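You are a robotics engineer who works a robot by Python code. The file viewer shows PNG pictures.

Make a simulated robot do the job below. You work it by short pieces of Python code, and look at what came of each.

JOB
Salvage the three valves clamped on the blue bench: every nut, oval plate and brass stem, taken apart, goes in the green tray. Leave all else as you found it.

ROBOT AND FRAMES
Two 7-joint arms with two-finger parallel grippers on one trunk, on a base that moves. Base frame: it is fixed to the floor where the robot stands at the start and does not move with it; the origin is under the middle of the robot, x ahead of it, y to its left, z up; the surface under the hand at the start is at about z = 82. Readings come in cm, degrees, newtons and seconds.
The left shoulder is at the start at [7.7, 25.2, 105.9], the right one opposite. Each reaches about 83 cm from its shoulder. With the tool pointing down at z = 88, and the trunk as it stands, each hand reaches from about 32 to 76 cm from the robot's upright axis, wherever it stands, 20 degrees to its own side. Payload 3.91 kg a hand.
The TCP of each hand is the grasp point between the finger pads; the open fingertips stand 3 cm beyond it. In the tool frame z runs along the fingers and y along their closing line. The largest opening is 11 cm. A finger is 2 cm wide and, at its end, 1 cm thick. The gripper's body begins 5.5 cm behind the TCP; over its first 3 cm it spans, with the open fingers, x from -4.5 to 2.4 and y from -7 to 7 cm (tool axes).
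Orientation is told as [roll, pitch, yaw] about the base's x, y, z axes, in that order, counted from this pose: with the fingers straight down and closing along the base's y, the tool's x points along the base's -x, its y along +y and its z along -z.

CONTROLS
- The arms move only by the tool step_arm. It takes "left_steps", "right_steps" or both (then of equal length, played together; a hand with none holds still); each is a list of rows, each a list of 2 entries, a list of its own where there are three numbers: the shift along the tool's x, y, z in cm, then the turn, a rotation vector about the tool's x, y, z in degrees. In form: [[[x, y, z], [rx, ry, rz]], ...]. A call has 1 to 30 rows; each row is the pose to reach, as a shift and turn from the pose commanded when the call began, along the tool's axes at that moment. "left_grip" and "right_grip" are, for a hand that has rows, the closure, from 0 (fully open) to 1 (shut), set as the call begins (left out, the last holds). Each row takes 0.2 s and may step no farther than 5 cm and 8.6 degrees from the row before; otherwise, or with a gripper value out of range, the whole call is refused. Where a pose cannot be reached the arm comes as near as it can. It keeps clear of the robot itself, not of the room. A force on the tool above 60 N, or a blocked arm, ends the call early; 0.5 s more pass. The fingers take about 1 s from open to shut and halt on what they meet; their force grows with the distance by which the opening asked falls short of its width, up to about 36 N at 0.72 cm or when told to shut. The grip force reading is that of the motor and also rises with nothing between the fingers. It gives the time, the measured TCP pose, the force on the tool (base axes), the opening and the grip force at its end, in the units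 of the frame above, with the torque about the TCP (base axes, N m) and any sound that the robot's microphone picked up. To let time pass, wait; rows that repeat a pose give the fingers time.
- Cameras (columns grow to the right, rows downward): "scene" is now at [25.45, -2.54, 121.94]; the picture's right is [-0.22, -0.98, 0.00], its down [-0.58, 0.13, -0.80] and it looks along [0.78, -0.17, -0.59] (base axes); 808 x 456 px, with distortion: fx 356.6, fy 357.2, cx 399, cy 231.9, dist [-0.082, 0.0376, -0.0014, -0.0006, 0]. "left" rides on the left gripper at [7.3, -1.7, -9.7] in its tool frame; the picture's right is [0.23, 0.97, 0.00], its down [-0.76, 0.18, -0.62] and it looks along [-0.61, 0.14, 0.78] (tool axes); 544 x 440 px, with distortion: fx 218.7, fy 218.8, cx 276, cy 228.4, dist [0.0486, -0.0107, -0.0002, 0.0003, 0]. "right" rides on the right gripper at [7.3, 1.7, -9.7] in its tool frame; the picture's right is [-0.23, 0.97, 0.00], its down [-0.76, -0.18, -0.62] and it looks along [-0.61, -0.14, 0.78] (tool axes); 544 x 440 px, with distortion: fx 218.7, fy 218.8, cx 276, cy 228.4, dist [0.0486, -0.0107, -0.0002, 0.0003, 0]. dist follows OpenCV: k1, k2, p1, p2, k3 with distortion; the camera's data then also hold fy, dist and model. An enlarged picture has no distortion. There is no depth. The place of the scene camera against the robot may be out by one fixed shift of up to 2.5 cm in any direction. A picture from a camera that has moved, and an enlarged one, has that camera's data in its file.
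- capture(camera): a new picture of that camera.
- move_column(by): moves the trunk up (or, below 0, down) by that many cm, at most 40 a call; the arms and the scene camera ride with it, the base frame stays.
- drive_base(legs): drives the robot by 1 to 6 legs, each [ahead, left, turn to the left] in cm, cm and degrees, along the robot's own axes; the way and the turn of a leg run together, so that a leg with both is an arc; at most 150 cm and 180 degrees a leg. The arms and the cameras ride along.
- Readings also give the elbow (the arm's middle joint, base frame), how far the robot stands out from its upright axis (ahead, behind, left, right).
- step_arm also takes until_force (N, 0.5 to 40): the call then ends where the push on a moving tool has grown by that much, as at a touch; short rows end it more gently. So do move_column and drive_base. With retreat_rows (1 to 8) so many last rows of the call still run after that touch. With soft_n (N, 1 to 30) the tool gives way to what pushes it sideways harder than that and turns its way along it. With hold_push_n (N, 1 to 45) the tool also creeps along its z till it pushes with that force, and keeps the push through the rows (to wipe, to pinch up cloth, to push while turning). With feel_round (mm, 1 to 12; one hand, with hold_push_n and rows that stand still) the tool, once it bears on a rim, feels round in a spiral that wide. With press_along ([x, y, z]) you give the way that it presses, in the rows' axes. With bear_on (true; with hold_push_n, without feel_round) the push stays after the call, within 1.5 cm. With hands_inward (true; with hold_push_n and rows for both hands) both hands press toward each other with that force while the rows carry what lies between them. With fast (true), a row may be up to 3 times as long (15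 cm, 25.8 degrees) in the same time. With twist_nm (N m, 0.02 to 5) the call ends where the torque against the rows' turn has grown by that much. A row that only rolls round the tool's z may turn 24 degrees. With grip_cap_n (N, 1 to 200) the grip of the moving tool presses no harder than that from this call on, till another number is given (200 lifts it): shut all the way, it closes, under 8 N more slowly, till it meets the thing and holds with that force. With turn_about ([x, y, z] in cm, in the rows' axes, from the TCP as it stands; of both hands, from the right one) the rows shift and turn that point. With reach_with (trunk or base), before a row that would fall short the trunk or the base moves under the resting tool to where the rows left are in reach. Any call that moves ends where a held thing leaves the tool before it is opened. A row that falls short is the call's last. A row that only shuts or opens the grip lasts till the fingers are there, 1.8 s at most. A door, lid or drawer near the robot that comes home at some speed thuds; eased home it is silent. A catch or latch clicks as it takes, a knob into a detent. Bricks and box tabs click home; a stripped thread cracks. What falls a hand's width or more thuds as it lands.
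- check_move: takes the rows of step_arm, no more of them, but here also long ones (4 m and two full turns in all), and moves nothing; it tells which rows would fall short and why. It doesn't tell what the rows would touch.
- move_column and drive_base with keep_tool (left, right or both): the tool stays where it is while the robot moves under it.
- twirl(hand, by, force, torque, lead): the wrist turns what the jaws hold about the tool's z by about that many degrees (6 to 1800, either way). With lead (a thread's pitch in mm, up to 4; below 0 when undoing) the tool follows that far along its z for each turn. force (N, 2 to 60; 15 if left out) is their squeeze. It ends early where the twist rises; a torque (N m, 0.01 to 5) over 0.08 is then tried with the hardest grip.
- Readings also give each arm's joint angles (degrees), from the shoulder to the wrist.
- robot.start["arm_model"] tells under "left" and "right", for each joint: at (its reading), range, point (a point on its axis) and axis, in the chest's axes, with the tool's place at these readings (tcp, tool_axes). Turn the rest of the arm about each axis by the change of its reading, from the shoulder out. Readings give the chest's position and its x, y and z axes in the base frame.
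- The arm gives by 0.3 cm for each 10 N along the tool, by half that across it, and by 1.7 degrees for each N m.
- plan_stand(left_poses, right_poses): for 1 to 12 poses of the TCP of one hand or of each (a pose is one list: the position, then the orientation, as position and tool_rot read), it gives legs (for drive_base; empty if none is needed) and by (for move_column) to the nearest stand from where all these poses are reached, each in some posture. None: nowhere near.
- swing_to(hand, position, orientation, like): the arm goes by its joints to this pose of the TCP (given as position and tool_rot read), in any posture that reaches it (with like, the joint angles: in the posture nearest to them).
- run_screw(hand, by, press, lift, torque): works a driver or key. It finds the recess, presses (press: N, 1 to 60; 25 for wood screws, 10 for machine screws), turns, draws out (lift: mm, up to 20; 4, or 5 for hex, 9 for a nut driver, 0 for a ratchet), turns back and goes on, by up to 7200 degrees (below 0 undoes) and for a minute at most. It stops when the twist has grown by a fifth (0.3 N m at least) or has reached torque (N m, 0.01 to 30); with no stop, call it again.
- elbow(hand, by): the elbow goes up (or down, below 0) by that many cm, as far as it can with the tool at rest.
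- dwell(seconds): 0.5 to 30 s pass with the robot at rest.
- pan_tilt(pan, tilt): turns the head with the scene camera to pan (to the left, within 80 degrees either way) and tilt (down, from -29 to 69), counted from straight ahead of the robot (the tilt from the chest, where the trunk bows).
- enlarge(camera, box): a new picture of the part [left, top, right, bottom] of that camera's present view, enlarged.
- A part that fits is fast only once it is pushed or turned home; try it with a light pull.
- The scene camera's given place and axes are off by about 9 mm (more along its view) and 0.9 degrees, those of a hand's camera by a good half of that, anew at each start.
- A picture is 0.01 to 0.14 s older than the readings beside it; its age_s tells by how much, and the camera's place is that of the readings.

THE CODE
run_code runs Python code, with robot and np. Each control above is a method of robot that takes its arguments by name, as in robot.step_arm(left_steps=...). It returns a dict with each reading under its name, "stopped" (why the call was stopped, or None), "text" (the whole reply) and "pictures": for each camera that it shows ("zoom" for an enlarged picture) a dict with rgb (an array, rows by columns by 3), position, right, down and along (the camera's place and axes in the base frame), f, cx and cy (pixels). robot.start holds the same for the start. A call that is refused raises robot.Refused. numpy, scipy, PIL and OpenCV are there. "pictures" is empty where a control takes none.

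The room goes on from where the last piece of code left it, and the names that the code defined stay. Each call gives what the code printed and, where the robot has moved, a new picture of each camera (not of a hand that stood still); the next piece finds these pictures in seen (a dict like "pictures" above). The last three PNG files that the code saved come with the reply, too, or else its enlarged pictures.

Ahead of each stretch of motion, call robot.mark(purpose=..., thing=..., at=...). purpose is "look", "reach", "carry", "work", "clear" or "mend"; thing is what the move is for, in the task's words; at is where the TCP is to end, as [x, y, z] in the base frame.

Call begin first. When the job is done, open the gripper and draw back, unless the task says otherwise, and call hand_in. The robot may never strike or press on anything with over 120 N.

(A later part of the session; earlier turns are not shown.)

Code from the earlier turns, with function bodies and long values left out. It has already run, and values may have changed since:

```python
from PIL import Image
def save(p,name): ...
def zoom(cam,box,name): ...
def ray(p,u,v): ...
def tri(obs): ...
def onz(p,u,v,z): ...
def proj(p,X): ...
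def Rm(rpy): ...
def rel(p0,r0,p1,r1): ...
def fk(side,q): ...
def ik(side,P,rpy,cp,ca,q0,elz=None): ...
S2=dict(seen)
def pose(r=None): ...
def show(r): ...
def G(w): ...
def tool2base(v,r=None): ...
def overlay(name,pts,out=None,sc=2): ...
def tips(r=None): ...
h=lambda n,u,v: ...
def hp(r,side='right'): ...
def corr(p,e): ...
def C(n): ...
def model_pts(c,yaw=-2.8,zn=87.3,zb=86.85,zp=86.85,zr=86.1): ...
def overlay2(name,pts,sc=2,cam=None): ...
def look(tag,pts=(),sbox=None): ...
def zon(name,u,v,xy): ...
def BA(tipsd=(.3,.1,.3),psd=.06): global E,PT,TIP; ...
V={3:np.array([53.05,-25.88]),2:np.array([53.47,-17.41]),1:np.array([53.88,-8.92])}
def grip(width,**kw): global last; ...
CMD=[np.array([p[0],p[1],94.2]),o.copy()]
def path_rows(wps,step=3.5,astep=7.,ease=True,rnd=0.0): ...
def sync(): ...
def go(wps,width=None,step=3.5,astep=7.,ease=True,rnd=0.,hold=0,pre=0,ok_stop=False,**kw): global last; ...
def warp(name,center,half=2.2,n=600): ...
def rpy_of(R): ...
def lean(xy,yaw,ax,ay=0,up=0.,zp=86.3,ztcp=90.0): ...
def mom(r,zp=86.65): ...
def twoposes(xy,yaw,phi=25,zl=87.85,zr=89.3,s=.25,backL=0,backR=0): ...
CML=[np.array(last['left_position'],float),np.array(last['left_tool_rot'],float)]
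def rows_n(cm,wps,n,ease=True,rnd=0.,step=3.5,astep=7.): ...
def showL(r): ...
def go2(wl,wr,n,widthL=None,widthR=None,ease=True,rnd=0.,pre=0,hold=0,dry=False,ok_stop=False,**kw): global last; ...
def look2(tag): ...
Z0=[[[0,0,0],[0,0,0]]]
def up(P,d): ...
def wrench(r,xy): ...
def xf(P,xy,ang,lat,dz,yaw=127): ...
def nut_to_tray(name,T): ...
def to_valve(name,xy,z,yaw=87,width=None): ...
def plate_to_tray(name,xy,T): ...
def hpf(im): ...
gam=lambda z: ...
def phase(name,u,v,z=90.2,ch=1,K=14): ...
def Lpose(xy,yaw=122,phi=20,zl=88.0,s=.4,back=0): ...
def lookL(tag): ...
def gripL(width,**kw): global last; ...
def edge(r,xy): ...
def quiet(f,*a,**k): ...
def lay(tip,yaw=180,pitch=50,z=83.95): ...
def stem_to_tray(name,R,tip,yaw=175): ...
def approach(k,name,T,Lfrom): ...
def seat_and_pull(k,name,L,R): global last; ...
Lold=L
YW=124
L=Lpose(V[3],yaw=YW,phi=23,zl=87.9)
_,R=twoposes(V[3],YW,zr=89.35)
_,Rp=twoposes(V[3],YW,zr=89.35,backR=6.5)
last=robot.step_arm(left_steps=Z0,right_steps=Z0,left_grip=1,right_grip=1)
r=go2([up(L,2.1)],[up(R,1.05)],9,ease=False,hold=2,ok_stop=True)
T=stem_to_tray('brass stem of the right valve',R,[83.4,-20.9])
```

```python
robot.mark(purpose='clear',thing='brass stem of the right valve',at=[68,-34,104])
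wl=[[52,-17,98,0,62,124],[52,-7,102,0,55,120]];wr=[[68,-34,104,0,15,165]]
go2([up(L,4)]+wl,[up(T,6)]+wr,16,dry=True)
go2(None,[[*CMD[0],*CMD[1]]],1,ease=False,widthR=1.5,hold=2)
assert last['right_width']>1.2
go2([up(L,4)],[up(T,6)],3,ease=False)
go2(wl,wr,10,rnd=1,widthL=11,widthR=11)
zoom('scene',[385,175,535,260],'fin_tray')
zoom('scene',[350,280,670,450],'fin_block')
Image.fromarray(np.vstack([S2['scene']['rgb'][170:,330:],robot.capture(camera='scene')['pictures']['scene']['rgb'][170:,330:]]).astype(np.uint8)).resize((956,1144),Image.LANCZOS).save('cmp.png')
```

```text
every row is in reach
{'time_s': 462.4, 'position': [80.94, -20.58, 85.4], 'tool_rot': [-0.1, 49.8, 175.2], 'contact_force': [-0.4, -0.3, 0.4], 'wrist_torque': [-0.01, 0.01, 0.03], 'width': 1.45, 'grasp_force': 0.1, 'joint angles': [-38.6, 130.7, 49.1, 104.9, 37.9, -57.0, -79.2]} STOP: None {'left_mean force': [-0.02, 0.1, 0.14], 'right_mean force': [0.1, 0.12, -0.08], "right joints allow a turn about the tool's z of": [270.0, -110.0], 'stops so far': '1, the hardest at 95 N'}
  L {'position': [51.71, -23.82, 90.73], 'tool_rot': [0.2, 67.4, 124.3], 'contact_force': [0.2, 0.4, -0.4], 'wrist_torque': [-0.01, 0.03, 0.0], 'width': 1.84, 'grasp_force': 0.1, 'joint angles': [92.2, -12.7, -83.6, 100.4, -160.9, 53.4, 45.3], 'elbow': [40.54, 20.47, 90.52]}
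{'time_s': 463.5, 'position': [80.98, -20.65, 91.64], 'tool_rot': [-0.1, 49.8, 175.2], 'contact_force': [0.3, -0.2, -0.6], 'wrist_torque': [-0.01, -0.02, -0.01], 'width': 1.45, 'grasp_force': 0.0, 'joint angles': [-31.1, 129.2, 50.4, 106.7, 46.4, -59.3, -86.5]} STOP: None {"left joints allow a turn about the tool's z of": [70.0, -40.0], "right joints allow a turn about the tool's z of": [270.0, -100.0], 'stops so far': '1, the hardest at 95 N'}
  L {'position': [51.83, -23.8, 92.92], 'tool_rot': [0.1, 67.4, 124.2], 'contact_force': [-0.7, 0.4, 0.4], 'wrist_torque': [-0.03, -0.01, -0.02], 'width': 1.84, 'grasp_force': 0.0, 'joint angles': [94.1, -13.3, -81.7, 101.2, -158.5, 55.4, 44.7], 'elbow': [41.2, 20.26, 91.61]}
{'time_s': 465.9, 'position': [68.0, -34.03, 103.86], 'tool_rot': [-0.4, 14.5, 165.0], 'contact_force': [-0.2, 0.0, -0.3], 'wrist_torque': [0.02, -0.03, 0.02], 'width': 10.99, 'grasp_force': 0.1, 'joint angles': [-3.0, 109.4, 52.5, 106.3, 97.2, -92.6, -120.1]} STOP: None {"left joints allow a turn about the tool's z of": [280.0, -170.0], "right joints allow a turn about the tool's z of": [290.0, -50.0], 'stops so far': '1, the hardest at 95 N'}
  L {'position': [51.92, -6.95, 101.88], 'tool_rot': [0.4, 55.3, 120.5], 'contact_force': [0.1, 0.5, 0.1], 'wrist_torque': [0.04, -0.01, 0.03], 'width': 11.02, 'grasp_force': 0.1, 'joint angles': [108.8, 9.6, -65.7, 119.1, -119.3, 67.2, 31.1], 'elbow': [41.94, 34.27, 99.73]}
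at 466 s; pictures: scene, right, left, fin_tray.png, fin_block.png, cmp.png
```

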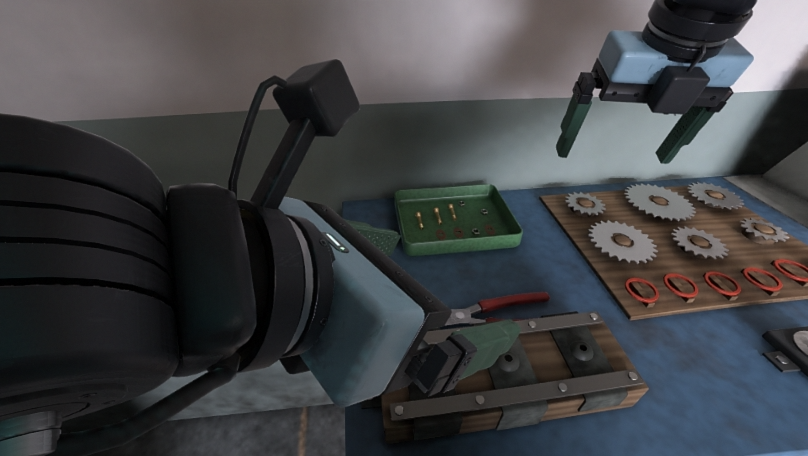

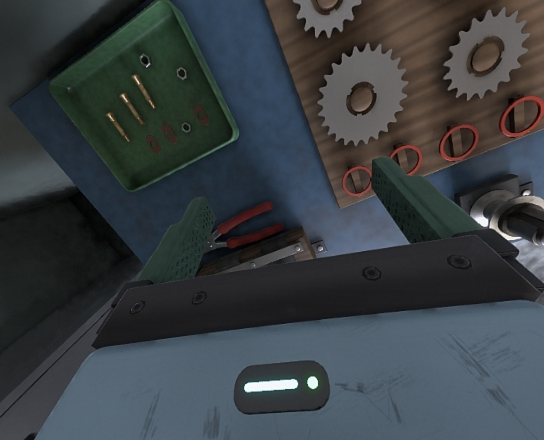

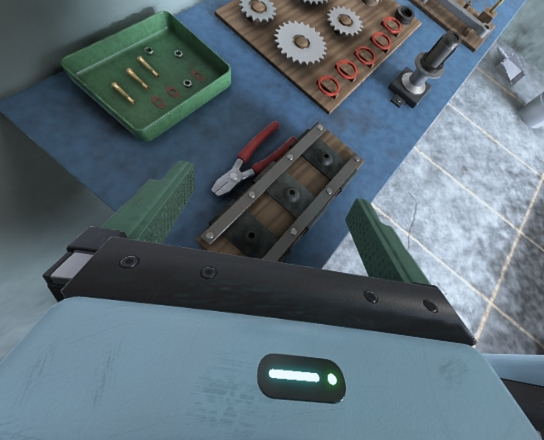

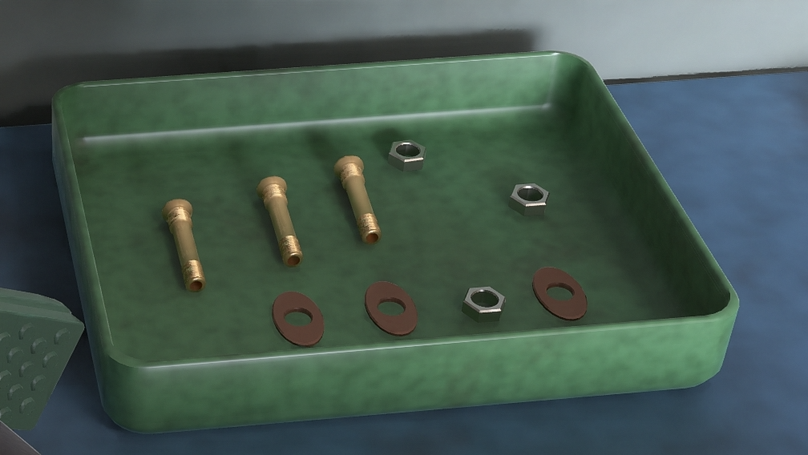

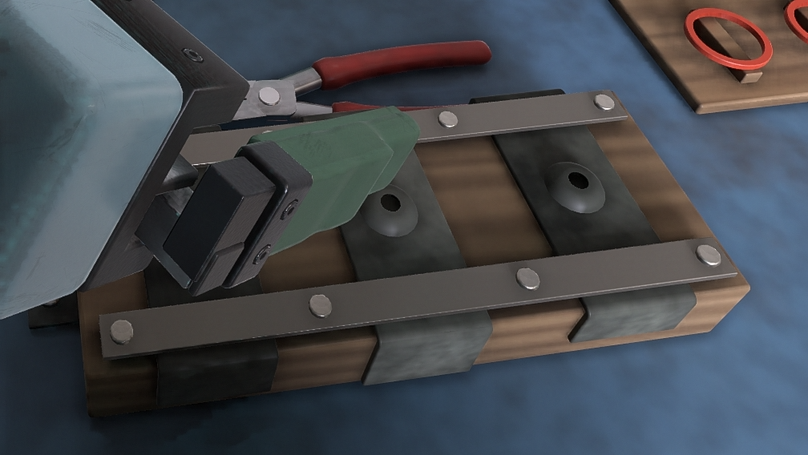

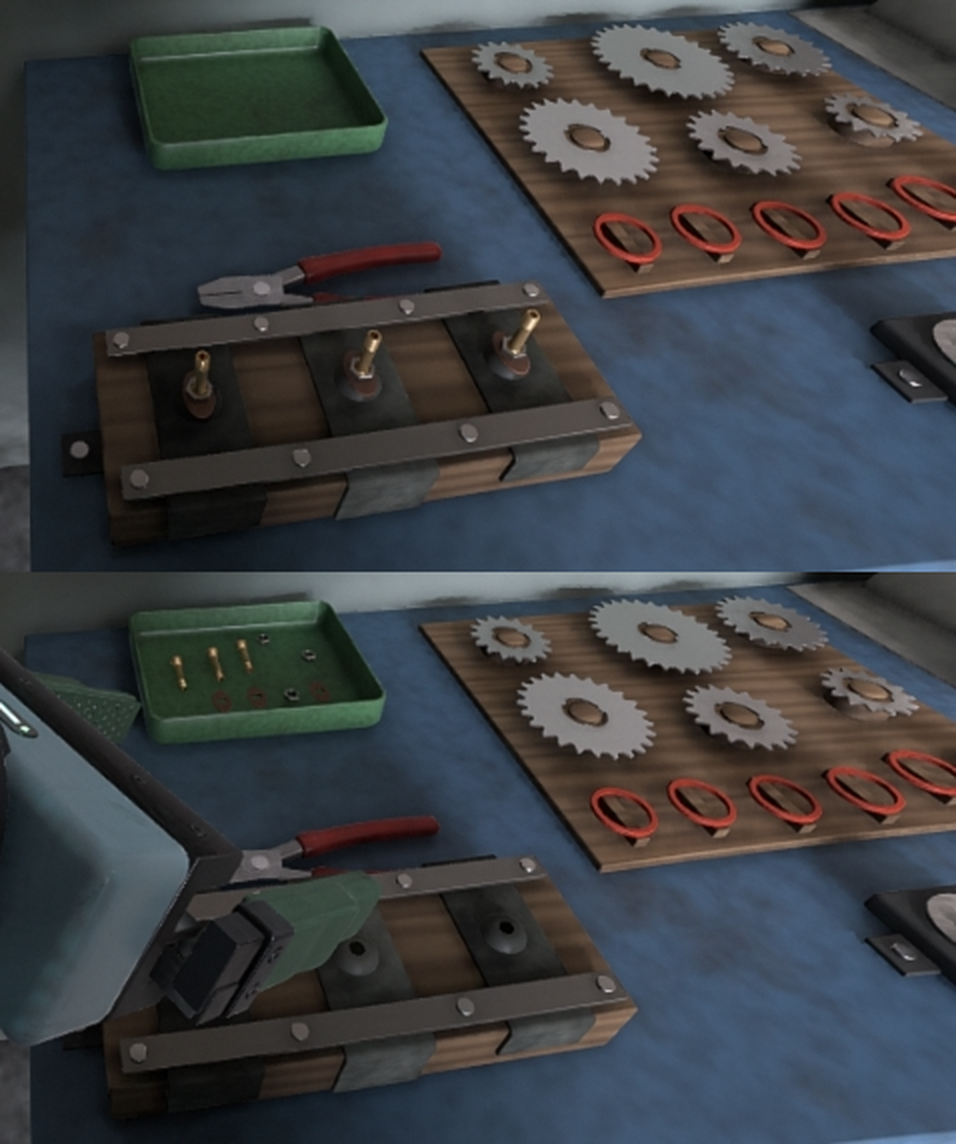

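Request:
hand_in()

```text
Handed in.
```

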